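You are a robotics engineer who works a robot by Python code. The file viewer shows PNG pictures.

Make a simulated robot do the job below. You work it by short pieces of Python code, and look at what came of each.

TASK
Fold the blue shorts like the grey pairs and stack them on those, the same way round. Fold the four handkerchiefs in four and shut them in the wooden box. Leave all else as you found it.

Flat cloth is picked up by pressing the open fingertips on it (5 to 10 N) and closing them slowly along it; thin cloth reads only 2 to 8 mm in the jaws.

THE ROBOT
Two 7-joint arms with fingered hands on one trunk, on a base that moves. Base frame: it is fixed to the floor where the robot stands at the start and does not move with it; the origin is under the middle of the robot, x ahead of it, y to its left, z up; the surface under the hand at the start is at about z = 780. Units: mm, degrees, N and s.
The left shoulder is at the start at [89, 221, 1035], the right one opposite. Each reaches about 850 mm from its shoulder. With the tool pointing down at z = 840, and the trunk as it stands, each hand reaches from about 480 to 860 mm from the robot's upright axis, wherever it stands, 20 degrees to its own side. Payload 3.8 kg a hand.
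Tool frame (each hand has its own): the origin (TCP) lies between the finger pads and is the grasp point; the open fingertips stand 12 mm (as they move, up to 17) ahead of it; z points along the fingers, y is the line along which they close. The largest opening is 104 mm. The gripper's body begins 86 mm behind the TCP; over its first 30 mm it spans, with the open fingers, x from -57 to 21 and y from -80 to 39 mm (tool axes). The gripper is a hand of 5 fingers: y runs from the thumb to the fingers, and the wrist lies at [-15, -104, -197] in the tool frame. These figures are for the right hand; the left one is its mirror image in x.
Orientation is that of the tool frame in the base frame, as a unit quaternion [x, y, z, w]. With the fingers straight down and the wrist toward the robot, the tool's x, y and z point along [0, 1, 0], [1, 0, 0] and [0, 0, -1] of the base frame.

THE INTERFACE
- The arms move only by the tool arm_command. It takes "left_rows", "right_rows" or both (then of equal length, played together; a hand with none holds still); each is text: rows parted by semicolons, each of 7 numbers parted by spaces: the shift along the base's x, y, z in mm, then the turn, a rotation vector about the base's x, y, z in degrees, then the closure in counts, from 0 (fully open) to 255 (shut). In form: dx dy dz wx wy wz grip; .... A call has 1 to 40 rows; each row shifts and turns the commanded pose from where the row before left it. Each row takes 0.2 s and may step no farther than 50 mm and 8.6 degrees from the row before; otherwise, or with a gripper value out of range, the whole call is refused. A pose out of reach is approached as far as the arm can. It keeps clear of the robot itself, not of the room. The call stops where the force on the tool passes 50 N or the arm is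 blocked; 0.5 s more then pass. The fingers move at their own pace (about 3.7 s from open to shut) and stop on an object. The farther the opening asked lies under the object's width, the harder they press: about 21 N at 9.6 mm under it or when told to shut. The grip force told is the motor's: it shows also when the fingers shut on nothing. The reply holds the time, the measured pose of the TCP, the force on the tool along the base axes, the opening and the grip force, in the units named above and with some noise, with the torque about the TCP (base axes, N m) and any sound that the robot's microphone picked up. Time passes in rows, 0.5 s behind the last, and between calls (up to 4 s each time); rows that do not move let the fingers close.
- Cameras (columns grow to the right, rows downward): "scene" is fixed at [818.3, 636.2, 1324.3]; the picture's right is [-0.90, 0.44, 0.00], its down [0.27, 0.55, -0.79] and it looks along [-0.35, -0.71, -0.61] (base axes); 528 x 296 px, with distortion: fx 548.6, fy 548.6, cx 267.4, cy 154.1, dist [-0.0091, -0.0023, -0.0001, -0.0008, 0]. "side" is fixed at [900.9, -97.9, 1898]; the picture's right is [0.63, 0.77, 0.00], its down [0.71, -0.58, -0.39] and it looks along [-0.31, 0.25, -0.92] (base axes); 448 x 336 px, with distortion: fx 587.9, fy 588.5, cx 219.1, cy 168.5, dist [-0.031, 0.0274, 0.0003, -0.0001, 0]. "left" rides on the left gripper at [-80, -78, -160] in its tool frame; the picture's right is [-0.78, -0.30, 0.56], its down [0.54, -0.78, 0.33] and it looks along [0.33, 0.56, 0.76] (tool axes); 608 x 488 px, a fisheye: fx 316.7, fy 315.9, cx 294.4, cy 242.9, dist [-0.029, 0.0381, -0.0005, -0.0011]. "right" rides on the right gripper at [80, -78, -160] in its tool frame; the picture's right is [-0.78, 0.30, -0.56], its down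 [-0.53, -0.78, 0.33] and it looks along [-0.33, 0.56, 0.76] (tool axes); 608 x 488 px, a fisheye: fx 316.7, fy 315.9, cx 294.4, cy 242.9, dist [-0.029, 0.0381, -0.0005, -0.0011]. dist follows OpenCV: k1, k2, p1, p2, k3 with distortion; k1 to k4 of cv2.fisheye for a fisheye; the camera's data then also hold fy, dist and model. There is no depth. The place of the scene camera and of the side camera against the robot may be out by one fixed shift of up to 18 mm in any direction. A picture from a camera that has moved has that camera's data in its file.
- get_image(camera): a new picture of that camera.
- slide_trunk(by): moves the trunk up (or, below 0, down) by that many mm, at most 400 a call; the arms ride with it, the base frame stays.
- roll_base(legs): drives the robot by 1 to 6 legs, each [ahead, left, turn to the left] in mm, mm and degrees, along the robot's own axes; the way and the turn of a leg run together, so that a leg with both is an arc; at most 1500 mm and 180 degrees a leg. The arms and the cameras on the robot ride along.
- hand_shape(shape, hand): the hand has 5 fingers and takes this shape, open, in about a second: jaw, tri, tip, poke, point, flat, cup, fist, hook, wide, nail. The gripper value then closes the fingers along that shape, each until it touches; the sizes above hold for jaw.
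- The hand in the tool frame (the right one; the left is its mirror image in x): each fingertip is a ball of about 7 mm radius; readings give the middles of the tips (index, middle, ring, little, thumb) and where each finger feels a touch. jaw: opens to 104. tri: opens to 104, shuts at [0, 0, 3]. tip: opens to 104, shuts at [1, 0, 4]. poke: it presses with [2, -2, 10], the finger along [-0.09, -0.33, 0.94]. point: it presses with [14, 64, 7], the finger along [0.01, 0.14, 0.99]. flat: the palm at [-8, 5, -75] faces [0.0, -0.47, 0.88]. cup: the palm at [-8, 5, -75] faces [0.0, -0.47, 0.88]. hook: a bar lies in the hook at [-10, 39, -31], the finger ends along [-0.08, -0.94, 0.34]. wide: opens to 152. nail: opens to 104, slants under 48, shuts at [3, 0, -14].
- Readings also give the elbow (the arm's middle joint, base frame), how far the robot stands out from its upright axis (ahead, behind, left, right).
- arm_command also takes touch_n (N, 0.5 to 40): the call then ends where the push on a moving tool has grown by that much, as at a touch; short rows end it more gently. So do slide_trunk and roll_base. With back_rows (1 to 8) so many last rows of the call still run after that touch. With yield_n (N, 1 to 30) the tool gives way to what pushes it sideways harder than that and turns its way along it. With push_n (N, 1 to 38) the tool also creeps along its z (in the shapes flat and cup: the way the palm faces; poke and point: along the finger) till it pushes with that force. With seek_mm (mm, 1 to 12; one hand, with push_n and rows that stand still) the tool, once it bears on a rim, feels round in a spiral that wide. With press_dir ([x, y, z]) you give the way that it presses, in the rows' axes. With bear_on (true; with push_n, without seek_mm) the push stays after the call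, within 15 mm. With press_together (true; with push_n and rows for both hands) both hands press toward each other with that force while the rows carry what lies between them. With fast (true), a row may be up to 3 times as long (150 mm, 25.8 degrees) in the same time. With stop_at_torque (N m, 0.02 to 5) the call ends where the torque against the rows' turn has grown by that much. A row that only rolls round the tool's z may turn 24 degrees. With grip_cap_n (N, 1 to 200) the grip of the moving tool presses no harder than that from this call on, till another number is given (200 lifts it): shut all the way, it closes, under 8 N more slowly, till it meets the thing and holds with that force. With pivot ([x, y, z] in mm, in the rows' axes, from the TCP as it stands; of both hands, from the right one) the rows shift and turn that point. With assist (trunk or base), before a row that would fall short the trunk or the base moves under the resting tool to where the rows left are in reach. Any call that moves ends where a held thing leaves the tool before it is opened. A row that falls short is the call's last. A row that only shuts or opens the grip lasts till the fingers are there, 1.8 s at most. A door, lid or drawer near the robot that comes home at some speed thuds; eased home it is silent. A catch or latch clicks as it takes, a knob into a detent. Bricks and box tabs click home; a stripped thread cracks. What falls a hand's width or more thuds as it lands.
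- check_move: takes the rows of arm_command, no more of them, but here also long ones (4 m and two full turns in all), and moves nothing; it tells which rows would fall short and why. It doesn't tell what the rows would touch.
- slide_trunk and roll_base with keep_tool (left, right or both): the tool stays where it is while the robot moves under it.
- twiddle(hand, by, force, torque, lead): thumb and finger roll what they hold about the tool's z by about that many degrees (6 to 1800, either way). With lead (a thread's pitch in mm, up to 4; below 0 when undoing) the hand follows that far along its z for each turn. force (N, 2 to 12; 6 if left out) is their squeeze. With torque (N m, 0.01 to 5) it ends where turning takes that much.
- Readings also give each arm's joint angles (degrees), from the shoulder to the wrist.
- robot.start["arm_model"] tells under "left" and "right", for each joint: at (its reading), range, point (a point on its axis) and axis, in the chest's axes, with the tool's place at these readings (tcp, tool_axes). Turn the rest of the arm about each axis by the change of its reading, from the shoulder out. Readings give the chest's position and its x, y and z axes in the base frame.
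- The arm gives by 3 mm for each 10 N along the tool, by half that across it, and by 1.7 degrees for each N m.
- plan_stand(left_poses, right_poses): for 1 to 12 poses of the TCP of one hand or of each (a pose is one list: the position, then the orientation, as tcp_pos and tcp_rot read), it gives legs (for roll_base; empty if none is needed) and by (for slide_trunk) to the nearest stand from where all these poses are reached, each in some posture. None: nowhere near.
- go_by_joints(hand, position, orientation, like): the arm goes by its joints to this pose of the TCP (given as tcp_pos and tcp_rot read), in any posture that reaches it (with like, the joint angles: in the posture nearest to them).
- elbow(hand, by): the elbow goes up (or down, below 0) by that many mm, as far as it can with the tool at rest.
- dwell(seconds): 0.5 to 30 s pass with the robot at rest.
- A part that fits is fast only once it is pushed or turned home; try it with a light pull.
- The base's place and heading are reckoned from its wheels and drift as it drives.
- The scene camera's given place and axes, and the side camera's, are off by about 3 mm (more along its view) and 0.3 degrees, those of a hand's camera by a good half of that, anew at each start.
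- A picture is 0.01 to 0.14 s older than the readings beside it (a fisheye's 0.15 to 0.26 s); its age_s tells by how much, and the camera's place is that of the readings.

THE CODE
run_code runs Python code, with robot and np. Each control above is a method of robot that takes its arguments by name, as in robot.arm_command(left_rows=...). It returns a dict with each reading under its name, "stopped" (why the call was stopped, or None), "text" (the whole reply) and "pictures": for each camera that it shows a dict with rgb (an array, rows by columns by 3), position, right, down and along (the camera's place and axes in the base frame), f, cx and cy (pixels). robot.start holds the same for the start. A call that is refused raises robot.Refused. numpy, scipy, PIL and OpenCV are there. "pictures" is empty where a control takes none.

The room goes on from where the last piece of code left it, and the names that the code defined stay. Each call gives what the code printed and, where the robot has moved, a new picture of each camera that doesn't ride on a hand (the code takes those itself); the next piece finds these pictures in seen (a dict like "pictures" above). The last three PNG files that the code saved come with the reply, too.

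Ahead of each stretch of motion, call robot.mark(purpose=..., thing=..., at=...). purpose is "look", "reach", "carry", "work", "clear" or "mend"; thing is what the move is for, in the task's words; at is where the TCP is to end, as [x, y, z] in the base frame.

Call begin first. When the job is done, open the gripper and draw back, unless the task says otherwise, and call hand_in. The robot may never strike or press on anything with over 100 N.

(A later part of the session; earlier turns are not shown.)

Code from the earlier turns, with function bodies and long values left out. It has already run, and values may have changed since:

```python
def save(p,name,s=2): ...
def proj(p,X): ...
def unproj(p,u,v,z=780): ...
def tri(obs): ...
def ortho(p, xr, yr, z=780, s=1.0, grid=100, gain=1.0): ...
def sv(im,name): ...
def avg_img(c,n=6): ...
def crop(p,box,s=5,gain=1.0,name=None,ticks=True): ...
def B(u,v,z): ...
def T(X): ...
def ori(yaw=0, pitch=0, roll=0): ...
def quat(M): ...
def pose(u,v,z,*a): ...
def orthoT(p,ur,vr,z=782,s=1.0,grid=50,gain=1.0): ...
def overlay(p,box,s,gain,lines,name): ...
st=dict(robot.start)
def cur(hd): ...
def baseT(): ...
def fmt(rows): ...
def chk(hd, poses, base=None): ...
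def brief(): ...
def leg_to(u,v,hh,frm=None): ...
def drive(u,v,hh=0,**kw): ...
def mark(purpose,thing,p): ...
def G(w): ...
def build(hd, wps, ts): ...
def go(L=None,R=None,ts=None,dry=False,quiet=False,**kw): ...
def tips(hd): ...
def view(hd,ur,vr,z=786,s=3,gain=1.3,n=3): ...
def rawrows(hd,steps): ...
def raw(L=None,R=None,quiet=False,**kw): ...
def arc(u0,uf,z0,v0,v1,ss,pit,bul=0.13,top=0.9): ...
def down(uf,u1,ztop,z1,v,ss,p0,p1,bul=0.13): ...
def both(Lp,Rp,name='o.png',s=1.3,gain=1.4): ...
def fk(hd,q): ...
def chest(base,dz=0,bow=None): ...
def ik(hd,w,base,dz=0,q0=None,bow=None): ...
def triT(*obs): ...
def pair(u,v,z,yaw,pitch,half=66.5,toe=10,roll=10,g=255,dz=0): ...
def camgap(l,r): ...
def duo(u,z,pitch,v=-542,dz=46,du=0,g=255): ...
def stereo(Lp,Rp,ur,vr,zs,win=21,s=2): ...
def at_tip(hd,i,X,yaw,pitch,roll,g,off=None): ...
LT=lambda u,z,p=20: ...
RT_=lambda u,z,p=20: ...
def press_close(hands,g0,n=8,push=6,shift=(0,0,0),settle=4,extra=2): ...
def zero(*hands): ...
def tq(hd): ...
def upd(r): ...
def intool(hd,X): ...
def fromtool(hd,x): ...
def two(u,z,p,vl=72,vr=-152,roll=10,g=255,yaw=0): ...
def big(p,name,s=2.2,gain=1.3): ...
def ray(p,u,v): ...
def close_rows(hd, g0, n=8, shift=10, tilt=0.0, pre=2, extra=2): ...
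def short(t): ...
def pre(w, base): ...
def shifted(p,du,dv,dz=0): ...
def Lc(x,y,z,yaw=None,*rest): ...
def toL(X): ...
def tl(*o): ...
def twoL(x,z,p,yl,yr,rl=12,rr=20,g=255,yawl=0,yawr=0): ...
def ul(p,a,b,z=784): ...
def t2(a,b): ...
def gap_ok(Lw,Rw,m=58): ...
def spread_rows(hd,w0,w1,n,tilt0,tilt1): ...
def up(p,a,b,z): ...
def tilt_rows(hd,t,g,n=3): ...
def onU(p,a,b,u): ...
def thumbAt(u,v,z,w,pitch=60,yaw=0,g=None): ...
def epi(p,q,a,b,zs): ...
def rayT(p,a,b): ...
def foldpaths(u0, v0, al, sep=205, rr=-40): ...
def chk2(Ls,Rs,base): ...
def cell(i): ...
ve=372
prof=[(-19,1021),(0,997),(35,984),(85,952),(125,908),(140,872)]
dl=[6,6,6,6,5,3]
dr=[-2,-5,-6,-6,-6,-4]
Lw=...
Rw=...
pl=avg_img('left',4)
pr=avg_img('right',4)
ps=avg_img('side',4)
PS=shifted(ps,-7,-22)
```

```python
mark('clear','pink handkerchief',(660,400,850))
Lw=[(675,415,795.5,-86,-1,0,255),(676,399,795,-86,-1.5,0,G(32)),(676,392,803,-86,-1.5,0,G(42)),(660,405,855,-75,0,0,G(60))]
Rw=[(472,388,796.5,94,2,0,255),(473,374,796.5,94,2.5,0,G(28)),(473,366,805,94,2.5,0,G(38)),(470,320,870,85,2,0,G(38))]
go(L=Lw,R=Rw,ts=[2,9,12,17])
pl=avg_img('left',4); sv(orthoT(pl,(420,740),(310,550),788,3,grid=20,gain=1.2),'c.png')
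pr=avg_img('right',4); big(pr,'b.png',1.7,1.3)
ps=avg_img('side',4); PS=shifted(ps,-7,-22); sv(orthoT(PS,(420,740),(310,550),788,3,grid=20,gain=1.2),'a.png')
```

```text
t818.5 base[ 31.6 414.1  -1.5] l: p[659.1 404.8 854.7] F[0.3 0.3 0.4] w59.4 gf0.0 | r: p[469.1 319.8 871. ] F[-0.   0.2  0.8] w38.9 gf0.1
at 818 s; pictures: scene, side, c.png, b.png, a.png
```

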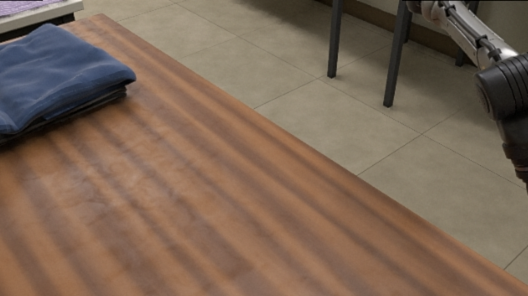

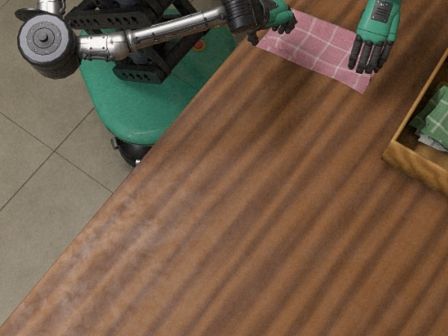

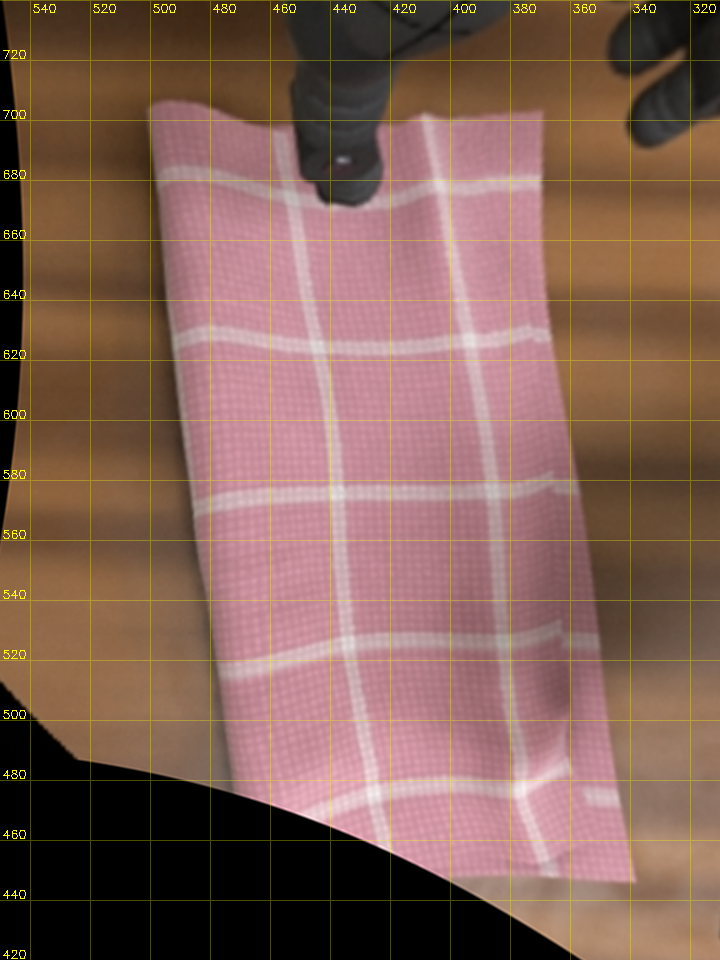

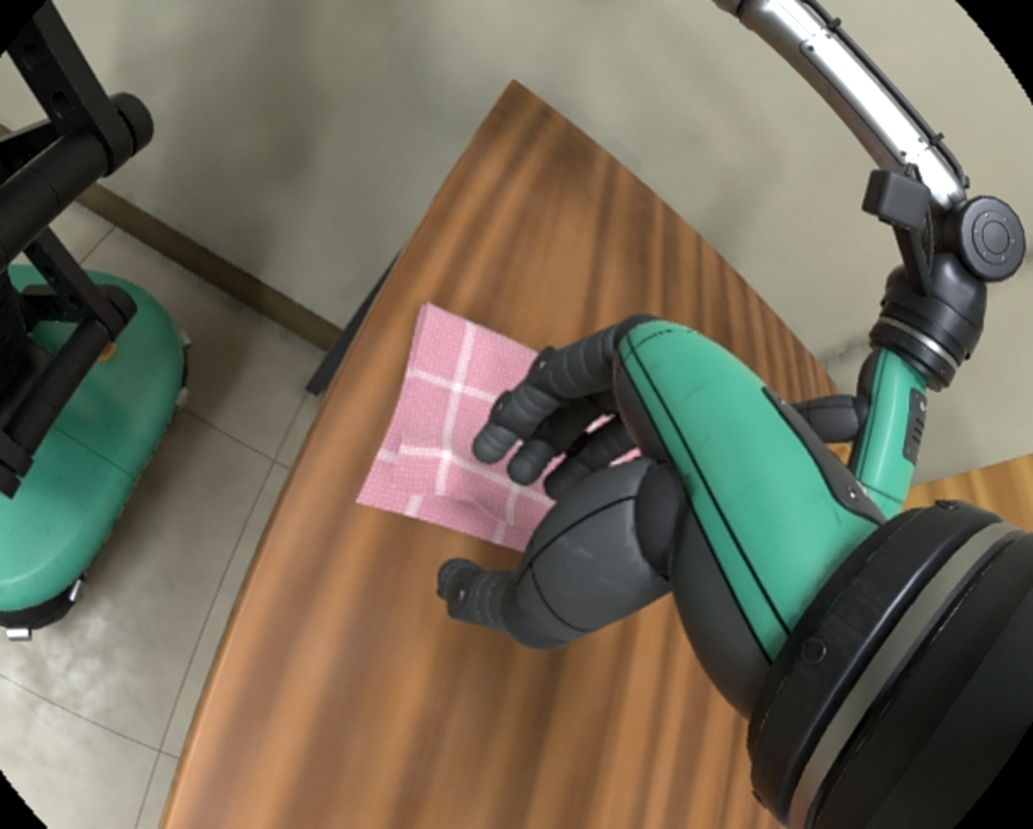

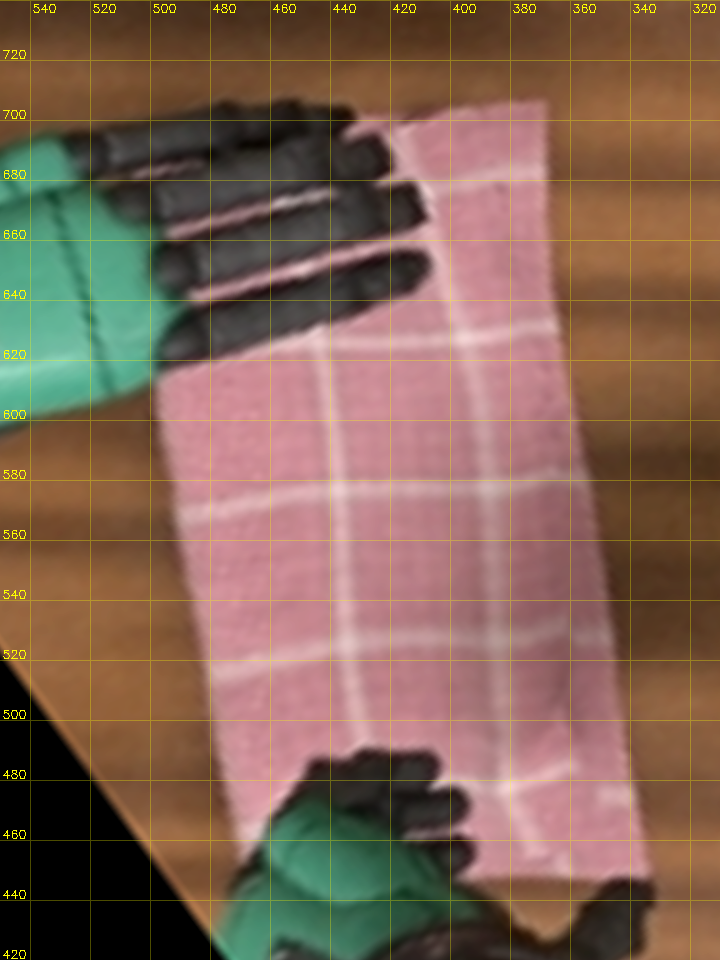

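```python
mark('reach','pink handkerchief',(573,421,793))
Lw=[(615,412,855,-35,0,0,G(85)),(573,421,825,2,0.6,0,G(96)),(573,421,800,7,0.6,0,G(96))]
Rw=[(490,215,925,58,4,4,G(38)),(505,150,950,35,0,18,G(38)),(510,130,955,30,0,22,G(38))]
print([round(camgap(l,r)) for l,r in zip(Lw,Rw)])
go(L=Lw,R=Rw,ts=[7,13,16],quiet=True); zero('left')
raw(L=[(0,0,0,G(96))]*5,push_n=6,press_dir=[0,0,-1]); print(tq('left'))
p,im=view('left',(400,740),(310,550),z=786,s=3,gain=1.2); sv(im,'c.png')
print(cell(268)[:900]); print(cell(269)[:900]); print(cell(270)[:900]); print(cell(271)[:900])
```

```text
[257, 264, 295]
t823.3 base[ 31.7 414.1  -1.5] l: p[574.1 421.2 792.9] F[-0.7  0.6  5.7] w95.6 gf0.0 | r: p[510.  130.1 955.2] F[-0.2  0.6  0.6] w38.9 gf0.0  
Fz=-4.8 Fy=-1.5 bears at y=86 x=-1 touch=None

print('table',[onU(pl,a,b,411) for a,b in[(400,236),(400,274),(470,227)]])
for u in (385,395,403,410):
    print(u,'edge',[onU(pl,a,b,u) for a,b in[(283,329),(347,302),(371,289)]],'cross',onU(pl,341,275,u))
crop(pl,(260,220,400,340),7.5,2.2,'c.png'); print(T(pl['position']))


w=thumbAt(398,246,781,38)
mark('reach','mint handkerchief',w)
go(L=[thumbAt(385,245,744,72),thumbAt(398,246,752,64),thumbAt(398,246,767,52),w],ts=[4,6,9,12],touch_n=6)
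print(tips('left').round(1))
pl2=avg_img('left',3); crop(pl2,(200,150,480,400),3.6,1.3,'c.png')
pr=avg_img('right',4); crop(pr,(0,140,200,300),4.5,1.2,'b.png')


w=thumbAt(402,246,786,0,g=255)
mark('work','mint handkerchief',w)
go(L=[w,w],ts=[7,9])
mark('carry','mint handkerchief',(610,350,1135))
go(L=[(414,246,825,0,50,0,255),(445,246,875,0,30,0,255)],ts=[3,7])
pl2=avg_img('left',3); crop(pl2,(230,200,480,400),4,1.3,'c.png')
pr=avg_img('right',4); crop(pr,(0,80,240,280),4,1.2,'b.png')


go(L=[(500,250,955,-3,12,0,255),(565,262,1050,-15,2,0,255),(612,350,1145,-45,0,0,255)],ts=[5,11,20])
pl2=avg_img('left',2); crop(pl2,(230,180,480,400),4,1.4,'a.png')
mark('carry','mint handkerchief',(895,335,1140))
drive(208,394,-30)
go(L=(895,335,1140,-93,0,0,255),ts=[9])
at 823 s; pictures: scene, side, c.png
```

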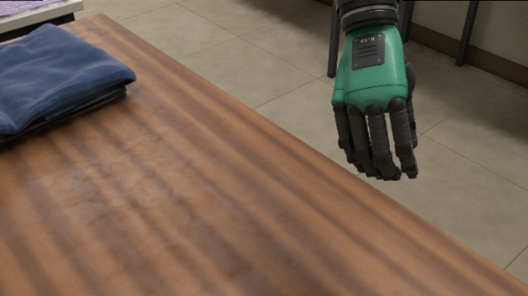

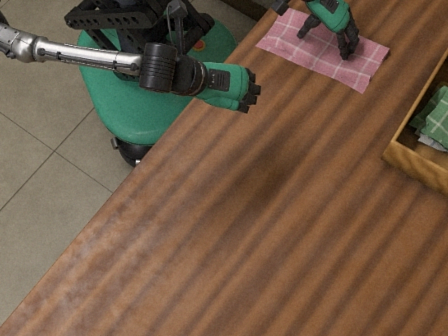

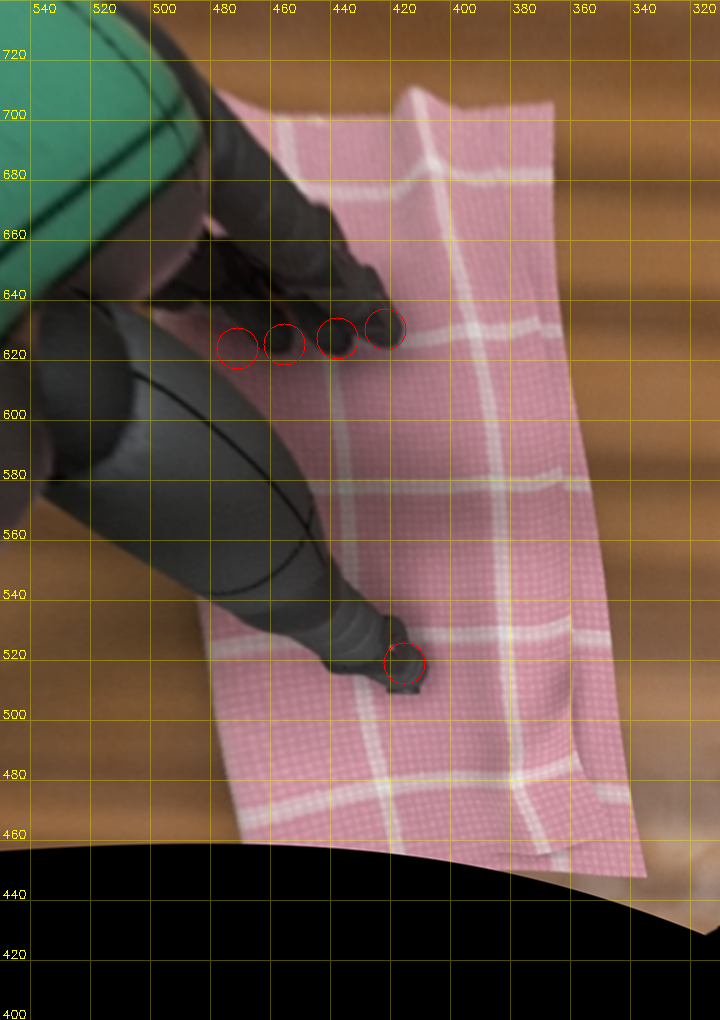

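```python
mark('work','pink handkerchief',(505,428,793))
z=cur('left')[0][2]
go(L=[(572,421,z,7,1.2,0,G(96)),(505,428,z,1,1.3,0,G(96))],ts=[1,10],push_n=6,press_dir=[0,0,-1],quiet=True); print(tq('left'))
p,im=view('left',(360,660),(310,540),z=786,s=3,gain=1.2); sv(im,'a.png')
ps=avg_img('side',4); PS=shifted(ps,-7,-22); sv(orthoT(PS,(360,660),(310,540),787,3,grid=20,gain=1.2),'b.png')
```

```text
Fz=-5.5 Fy=1.2 bears at y=50 x=-2 touch=None
at 826 s; pictures: scene, side, a.png, b.png
```

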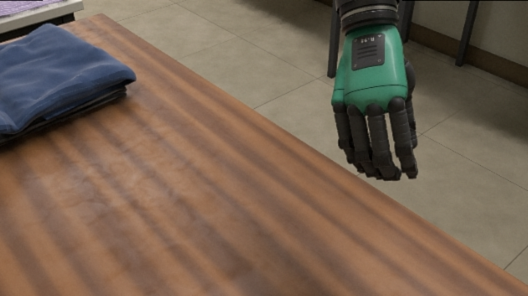

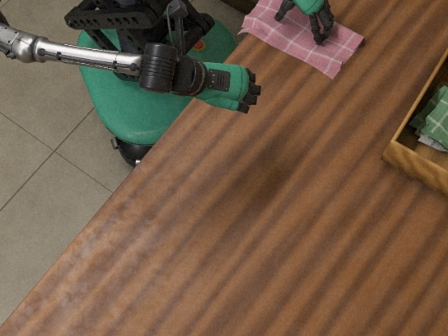

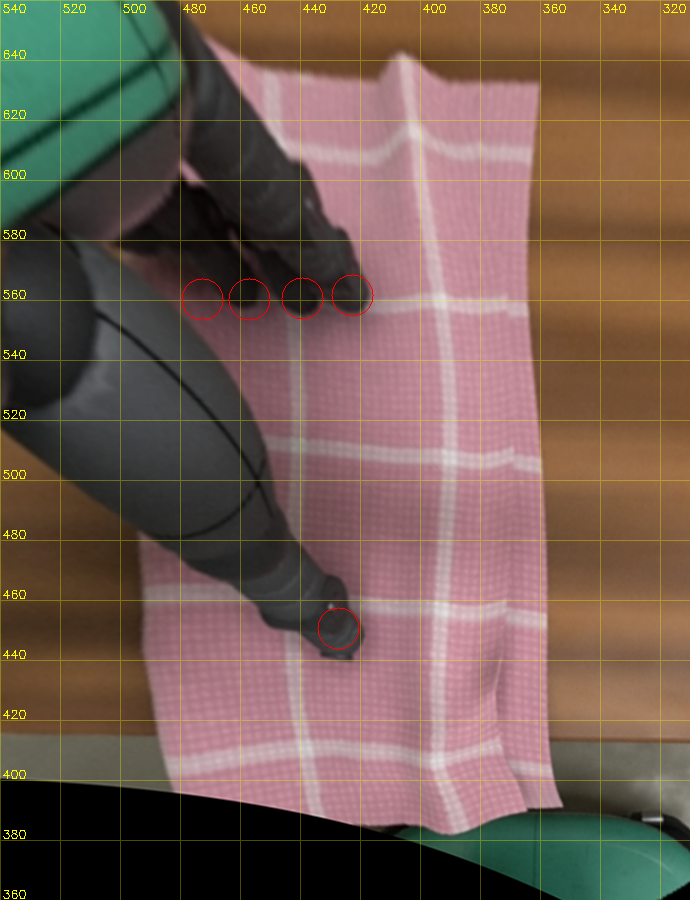

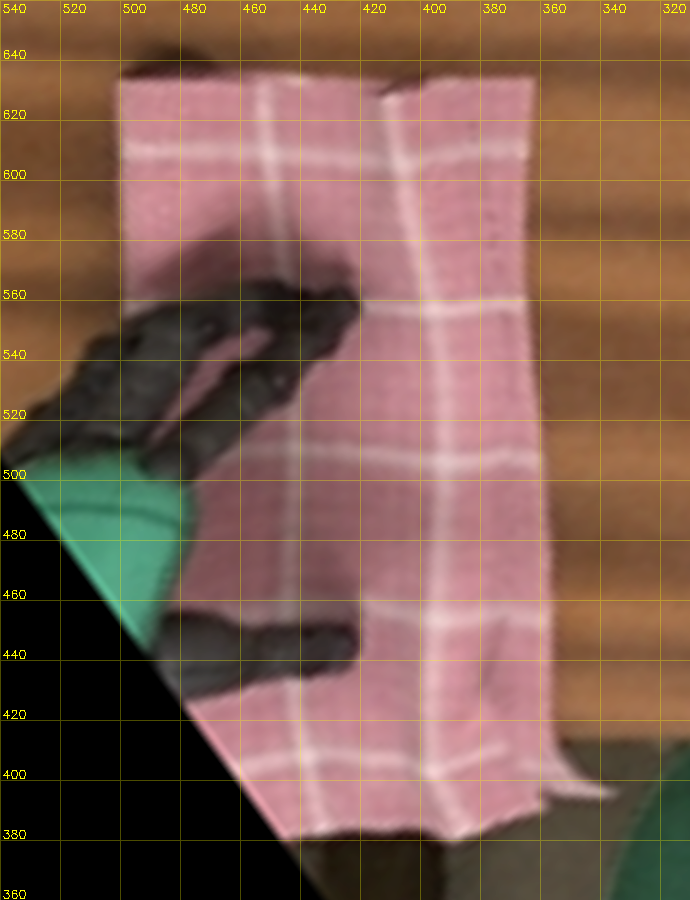

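```python
mark('reach','pink handkerchief',(368,420,785))
go(L=[(501,427,822,0,4,0,G(90)),(457,424,848,0,20,0,G(84)),(395,421,836,0,42,0,G(80)),(368,420,785,0,60,0,G(80))],ts=[2,5,9,14])
print(tips('left').round(1)); print(T(st['left_elbow']))
pl=avg_img('left',3); crop(pl,(220,150,520,400),3.4,1.4,'c.png')
pr=avg_img('right',4); big(pr,'b.png',1.7,1.3)
ps=avg_img('side',4); crop(ps,(220,0,380,100),6,1.3,'a.png')
```

```text
t829.3 base[ 31.7 414.1  -1.5] l: p[366.4 419.5 781.3] F[ 0.5  0.3 -0.9] w81.5 gf0.1 | r: p[510.4 130.1 954.7] F[-0.2  0.3  0.6] w38.9 gf0.1  
[[392.8 412.4 820.2]
 [393.4 430.4 819.7]
 [391.  446.9 823.3]
 [378.4 462.9 831.3]
 [344.7 419.7 738. ]]
[197.9 748.3 880. ]
at 829 s; pictures: scene, side, c.png, b.png, a.png
```

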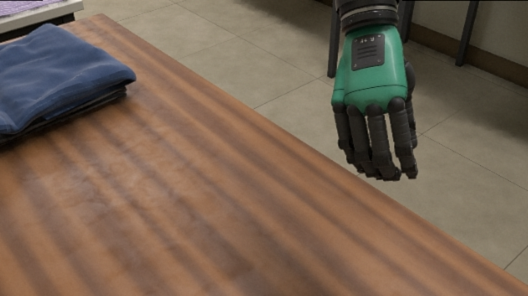

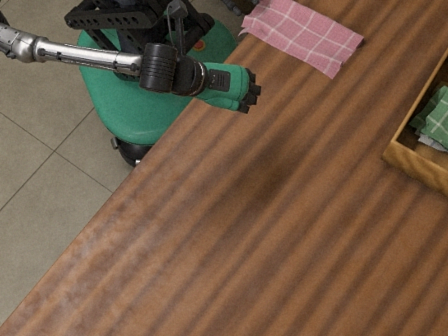

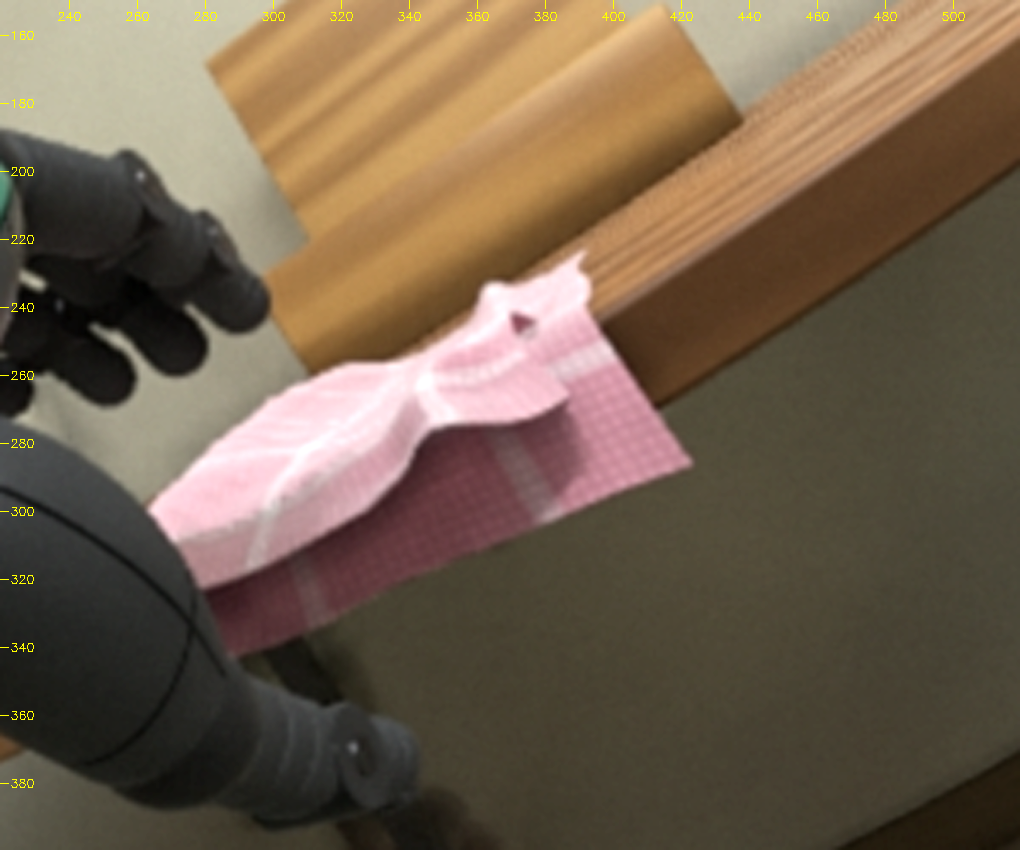

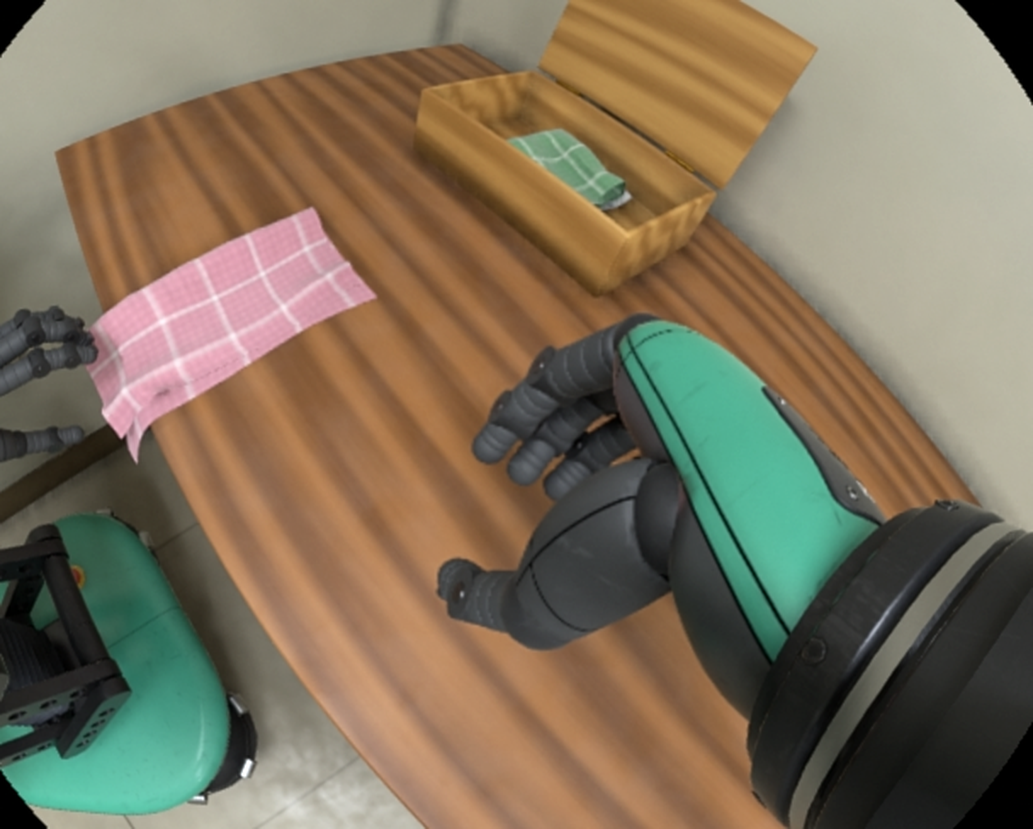

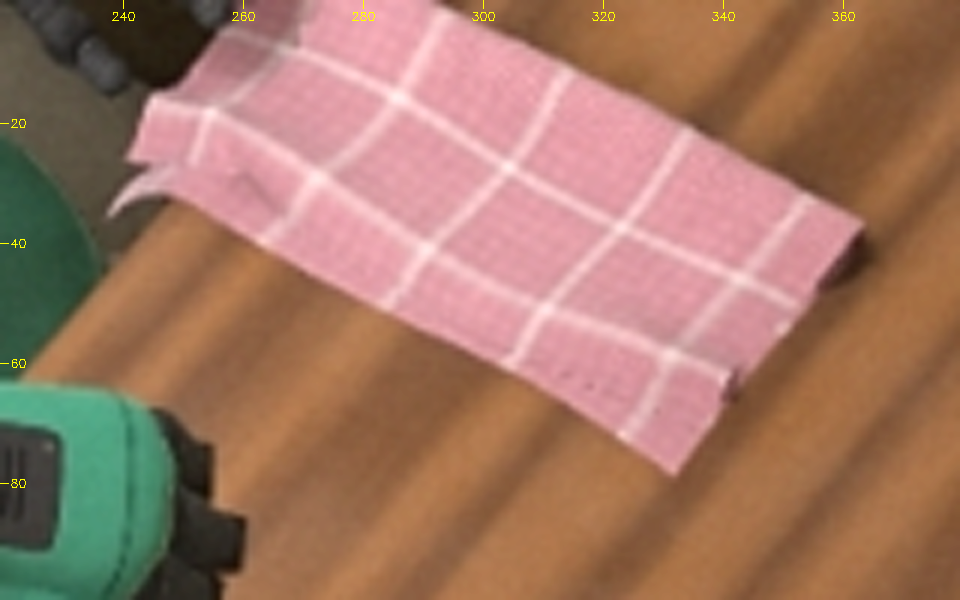

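```python
PS=shifted(ps,-7,-22)
print('corner',triT((pl,423,286),(pr,136/1.7,462/1.7)),triT((pl,423,286),(PS,237.5,35.5)))
print('top corner',triT((pl,387,267),(pr,121/1.7,439/1.7)))
print('table',[onU(pl,a,b,412) for a,b in[(420,229),(420,265)]])
for u in (385,392,398,404):
    print(u,'low edge',[onU(pl,a,b,u) for a,b in[(313,334),(345,319),(380,303)]],'top',[onU(pl,a,b,u) for a,b in[(293,317),(325,300)]])
```

```text
corner (array([385.6, 355.4, 748.9]), array([2.9, 2.9])) (array([383.8, 354.4, 748.7]), array([1.9, 1.9]))
top corner (array([385.4, 367.8, 771.2]), array([1.9, 1.9]))
table [array([412. , 335.3, 776.8]), array([412. , 348.8, 755.3])]
385 low edge [array([385. , 434. , 755.9]), array([385. , 408.3, 754.5]), array([385. , 382.4, 752.3])] top [array([385. , 439.8, 773.3]), array([385. , 412.9, 772.6])]
392 low edge [array([392. , 437.3, 754.5]), array([392. , 410.7, 753.1]), array([392. , 383.8, 750.8])] top [array([392. , 443.3, 772.6]), array([392. , 415.5, 771.8])]
398 low edge [array([398. , 440.2, 753.3]), array([398. , 412.8, 751.9]), array([398. , 385.1, 749.5])] top [array([398. , 446.4, 771.9]), array([398. , 417.7, 771.1])]
404 low edge [array([404. , 443. , 752.1]), array([404. , 414.8, 750.6]), array([404. , 386.4, 748.2])] top [array([404. , 449.4, 771.3]), array([404. , 419.9, 770.4])]
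at 829 s; pictures: none, as the robot has not moved
```

```python
w=thumbAt(398,421,781,38)
mark('reach','pink handkerchief',w)
go(L=[thumbAt(383,421,737,78),thumbAt(401,421,741,74),thumbAt(400,421,753,64),thumbAt(398,421,767,52),w],ts=[4,7,9,12,15],touch_n=6)
print(tips('left').round(1))
pl2=avg_img('left',3); crop(pl2,(200,150,480,400),3.6,1.3,'c.png')
pr=avg_img('right',4); crop(pr,(0,150,200,310),4.5,1.2,'b.png')
```

```text
t833.7 base[ 31.7 414.1  -1.5] l: p[409.3 421.7 805.6] F[ 0.6 -0.2 -1.1] w35.1 gf0.2 | r: p[510.5 130.  954.7] F[-0.2  0.5  0.6] w38.9 gf0.1  
[[424.3 416.  823.8]
 [426.  432.9 826.8]
 [421.7 448.8 826.4]
 [411.7 465.2 834.1]
 [401.  422.1 785.1]]
at 834 s; pictures: scene, side, c.png, b.png
```

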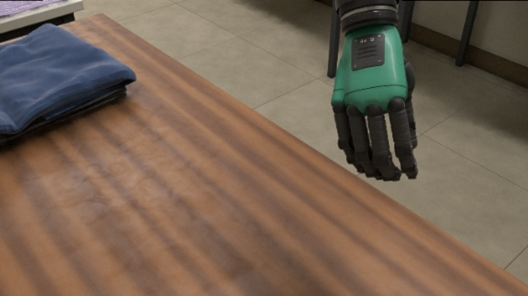

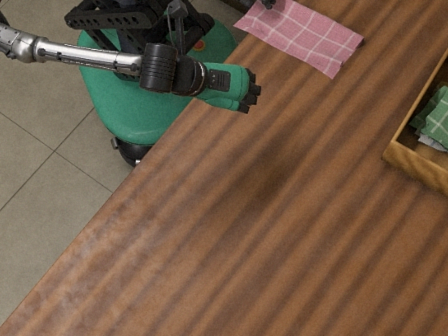

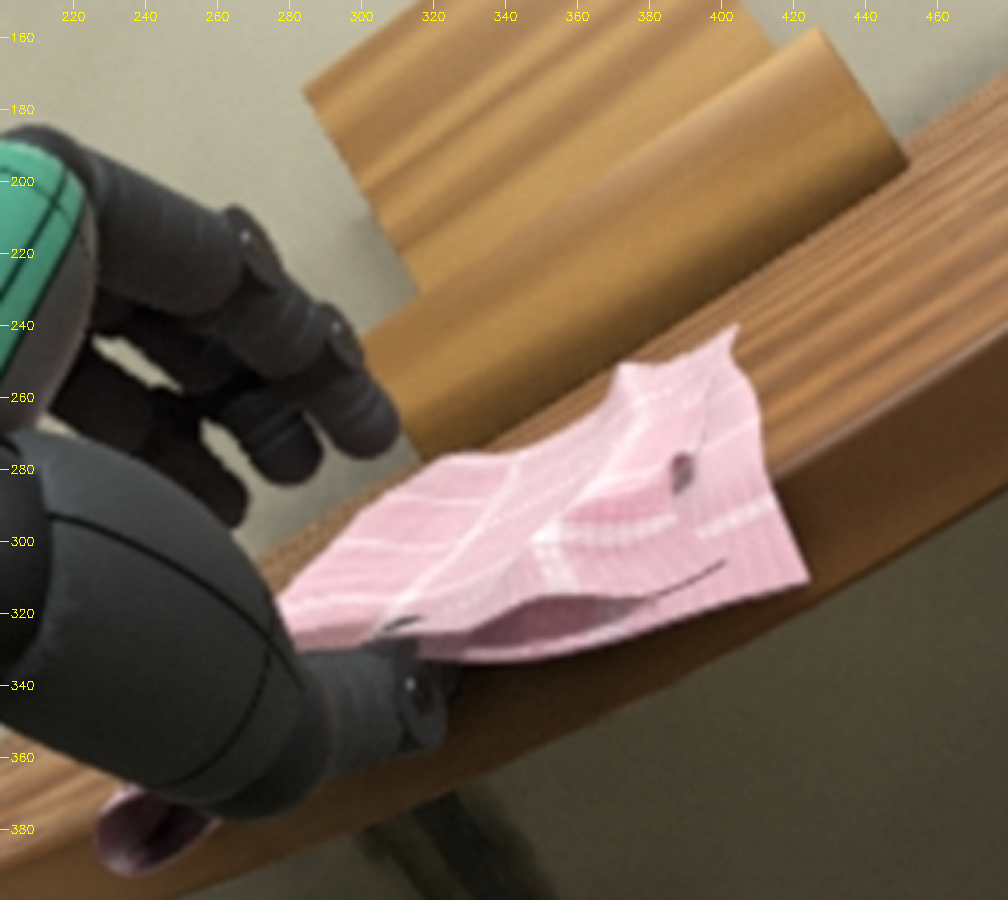

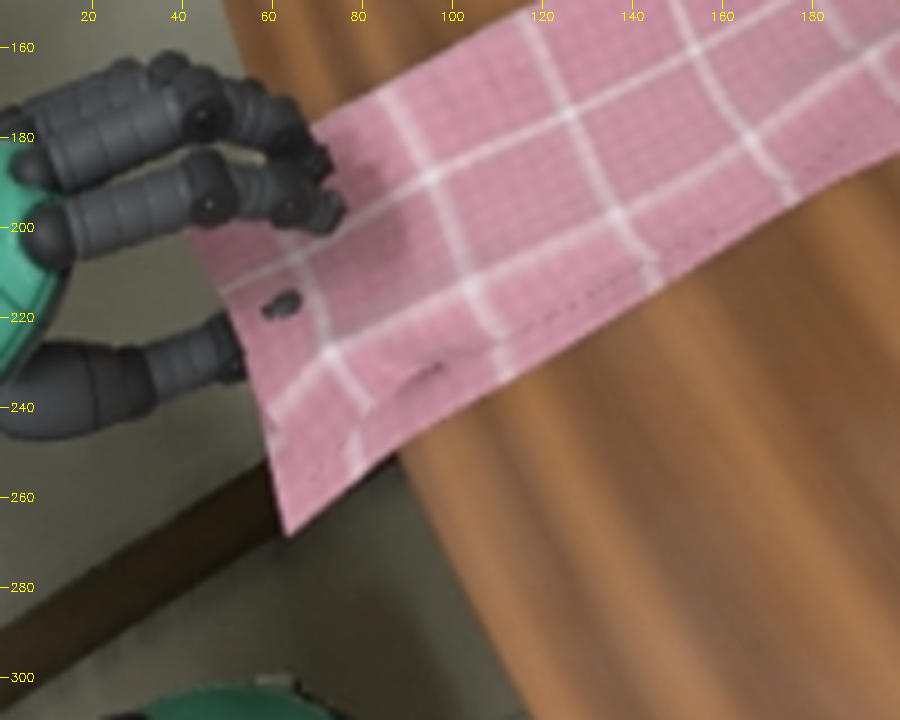

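```python
w=thumbAt(403,421,786,0,g=255)
mark('work','pink handkerchief',w)
go(L=[w,w],ts=[7,9])
mark('carry','pink handkerchief',(600,300,1150))
go(L=[(414,421,825,0,50,0,255),(445,421,875,0,30,0,255)],ts=[3,7])
pl2=avg_img('left',3); crop(pl2,(230,200,480,400),4,1.3,'c.png')
pr=avg_img('right',4); crop(pr,(0,80,240,280),4,1.2,'b.png')
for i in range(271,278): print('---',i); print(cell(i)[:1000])
```

```text
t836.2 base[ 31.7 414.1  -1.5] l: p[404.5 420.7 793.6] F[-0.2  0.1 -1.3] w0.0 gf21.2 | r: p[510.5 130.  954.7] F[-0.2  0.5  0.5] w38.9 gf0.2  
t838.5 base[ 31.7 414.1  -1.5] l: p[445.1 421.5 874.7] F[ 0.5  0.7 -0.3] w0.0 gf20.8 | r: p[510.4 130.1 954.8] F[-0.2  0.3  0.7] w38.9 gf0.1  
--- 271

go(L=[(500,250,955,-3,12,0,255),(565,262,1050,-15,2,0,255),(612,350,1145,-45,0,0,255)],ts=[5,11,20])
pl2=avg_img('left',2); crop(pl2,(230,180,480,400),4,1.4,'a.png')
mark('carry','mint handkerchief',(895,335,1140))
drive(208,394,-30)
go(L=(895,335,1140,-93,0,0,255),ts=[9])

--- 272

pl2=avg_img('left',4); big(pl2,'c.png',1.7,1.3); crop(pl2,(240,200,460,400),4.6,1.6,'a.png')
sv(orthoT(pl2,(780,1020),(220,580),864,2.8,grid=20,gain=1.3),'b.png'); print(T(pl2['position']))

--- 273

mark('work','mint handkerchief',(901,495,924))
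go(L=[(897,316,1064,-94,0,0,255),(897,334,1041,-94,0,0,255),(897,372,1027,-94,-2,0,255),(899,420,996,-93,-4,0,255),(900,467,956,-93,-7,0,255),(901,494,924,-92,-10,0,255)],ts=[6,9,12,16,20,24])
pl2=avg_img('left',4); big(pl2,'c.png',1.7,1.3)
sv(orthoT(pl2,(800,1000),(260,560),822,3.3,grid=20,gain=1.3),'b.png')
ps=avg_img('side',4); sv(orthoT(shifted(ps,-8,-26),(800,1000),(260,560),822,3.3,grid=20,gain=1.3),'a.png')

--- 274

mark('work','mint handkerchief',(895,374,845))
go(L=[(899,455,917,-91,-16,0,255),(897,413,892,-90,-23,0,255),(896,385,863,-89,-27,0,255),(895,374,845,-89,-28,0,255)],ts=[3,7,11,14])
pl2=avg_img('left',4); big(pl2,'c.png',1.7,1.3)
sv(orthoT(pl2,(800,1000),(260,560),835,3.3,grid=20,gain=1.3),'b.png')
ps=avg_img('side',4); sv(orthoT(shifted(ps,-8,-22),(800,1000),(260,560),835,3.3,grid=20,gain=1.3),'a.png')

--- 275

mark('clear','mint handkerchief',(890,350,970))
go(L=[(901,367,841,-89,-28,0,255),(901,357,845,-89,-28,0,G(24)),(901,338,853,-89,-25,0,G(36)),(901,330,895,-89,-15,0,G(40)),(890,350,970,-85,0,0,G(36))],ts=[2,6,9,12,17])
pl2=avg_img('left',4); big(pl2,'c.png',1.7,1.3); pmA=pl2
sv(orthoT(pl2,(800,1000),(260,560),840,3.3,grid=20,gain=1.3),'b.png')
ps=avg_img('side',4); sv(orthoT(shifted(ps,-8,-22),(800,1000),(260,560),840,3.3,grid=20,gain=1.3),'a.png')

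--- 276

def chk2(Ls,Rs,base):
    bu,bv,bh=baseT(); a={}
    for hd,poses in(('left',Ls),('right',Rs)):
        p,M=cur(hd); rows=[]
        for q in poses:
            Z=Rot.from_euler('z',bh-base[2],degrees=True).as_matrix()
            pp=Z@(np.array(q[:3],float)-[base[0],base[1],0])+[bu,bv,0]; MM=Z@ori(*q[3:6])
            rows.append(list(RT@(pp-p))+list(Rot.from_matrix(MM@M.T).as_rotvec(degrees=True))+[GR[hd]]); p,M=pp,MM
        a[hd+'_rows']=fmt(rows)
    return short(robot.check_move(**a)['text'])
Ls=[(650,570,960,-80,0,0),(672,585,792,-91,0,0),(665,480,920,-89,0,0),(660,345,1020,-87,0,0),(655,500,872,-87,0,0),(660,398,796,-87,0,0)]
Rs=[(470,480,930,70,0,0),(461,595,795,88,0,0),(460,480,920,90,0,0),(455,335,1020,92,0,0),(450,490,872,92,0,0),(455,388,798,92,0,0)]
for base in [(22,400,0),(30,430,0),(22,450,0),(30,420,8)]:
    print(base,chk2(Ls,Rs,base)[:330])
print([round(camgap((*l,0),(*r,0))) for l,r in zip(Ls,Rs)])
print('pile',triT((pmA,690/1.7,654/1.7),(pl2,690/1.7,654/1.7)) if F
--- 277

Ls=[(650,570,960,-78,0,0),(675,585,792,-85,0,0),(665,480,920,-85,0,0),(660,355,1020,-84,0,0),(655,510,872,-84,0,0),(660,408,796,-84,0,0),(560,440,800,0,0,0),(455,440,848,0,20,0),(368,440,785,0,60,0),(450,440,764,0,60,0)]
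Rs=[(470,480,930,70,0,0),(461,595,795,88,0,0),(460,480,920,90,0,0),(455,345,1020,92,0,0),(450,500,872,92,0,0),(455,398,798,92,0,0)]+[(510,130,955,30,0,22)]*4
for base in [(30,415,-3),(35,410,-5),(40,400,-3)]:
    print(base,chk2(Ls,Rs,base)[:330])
at 839 s; pictures: scene, side, c.png, b.png
```

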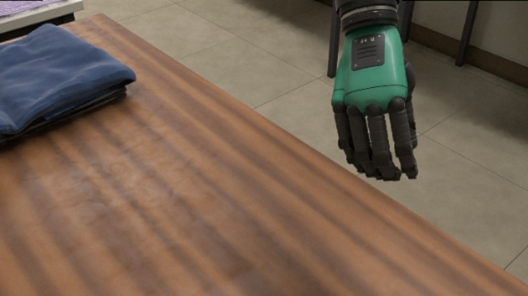

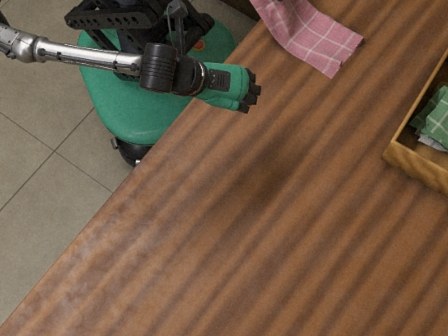

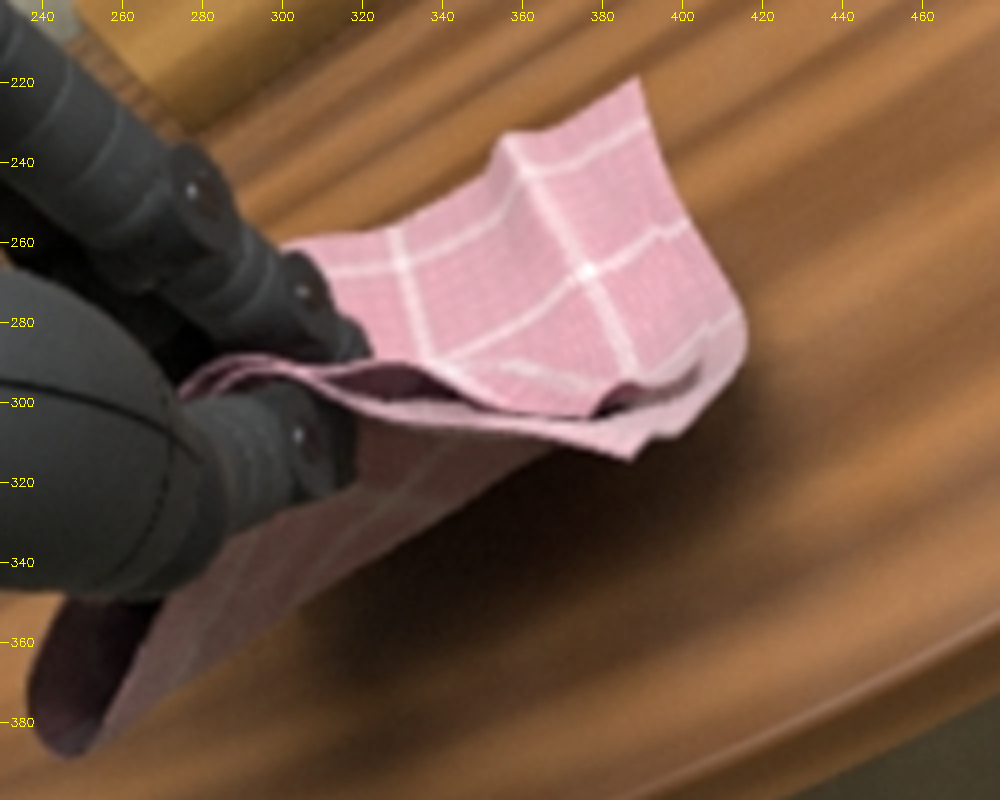

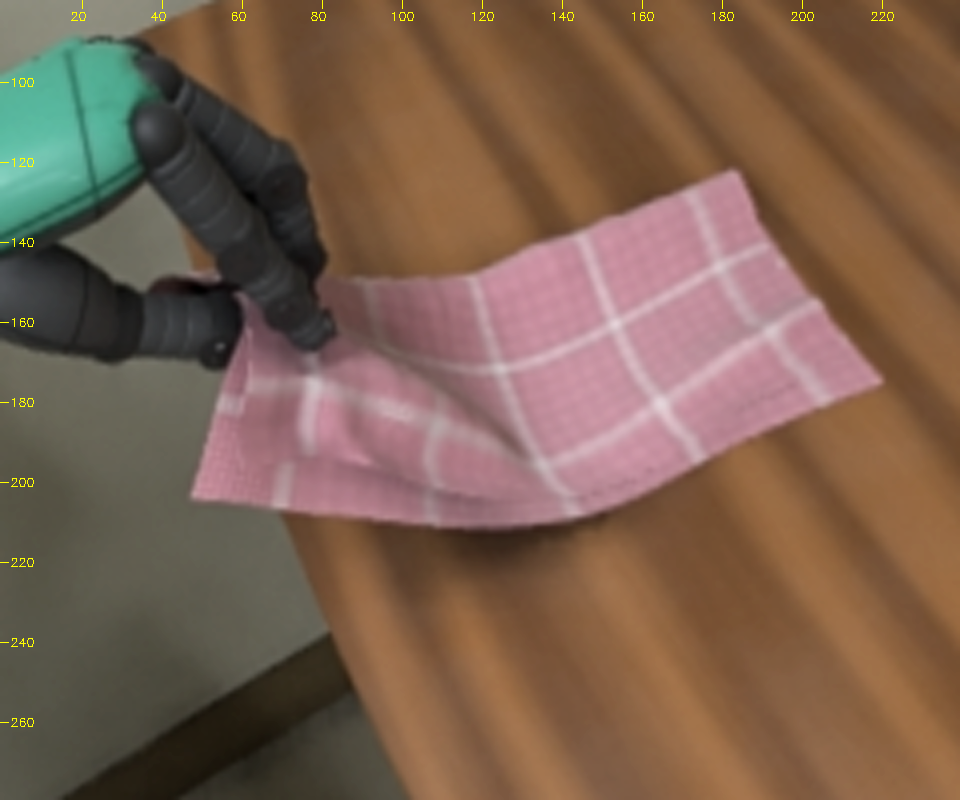

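```python
mark('carry','pink handkerchief',(895,335,1150))
go(L=[(500,425,955,-3,12,0,255),(565,437,1050,-15,2,0,255),(622,520,1150,-45,0,0,255)],ts=[5,11,20])
print(T(st['left_elbow']))
pl2=avg_img('left',2); crop(pl2,(230,180,480,400),4,1.4,'a.png')
```

```text
t843.0 base[ 31.7 414.1  -1.5] l: p[ 621.7  520.4 1150.3] F[0.3 0.1 0.7] w0.0 gf21.4 | r: p[510.4 129.9 954.4] F[-0.2  0.3  0.9] w38.9 gf0.1  
[ 372.9  713.  1098.9]
at 845 s; pictures: scene, side, a.png
```

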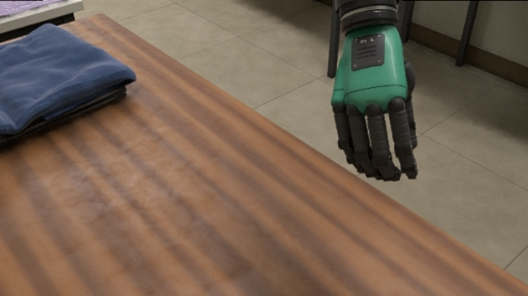

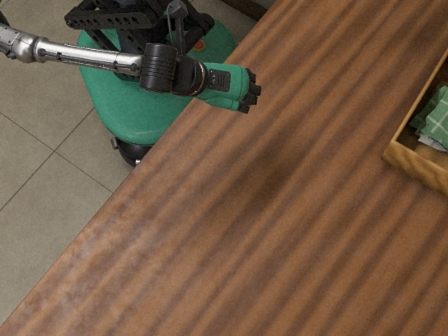

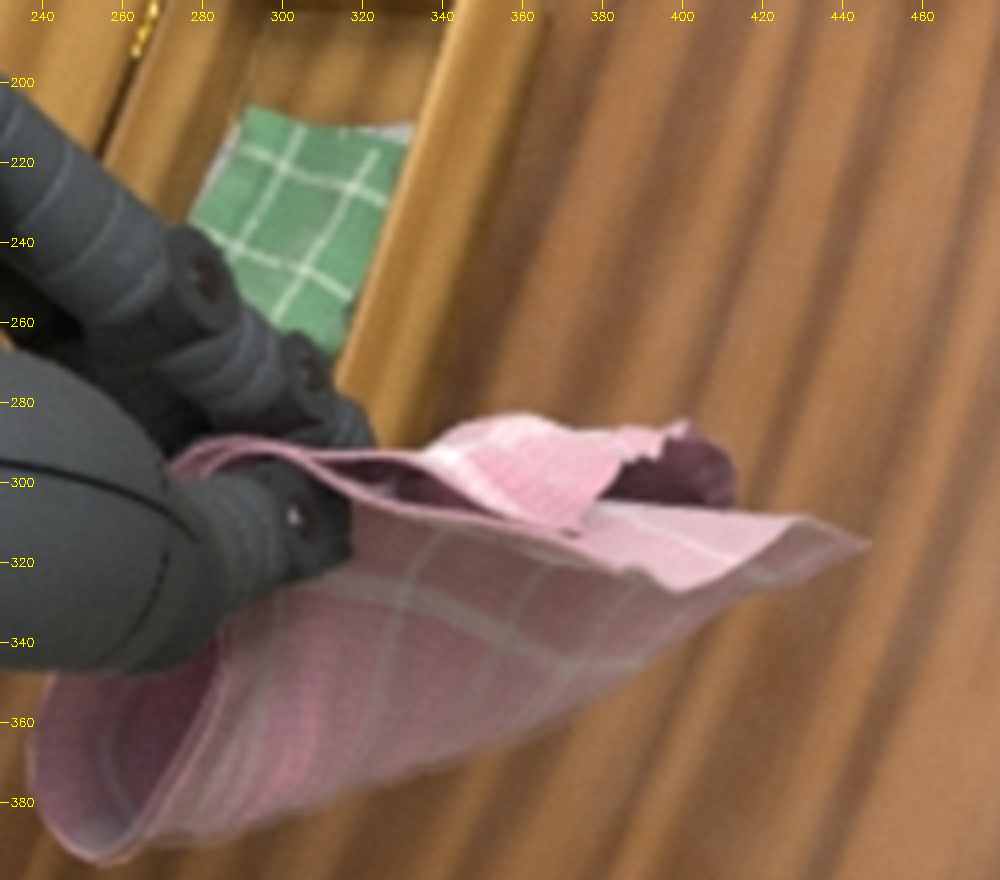

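```python
drive(208,394,-30)
go(L=(895,335,1150,-93,0,0,255),ts=[9])
pl2=avg_img('left',4); big(pl2,'c.png',1.7,1.3); crop(pl2,(240,200,460,400),4.6,1.6,'a.png')
sv(orthoT(pl2,(780,1020),(220,580),864,2.8,grid=20,gain=1.3),'b.png'); print(T(pl2['position']))
```

```text
t847.0 base[207.9 396.8 -31. ] l: p[ 773.   193.1 1150.9] F[ 0.3 -0.2  0.6] w0.0 gf21.3 | r: p[484.7 -91.8 955.1] F[-0.   0.6  0.7] w38.9 gf0.0  
t850.1 base[208.2 396.7 -31. ] l: p[ 895.7  334.4 1149.3] F[ 0.3 -0.3  0.3] w0.0 gf20.7 | r: p[485.8 -92.  954.4] F[0.  0.5 0.8] w38.9 gf0.1  
[ 818.2  414.5 1310. ]
at 851 s; pictures: scene, side, c.png, a.png, b.png
```

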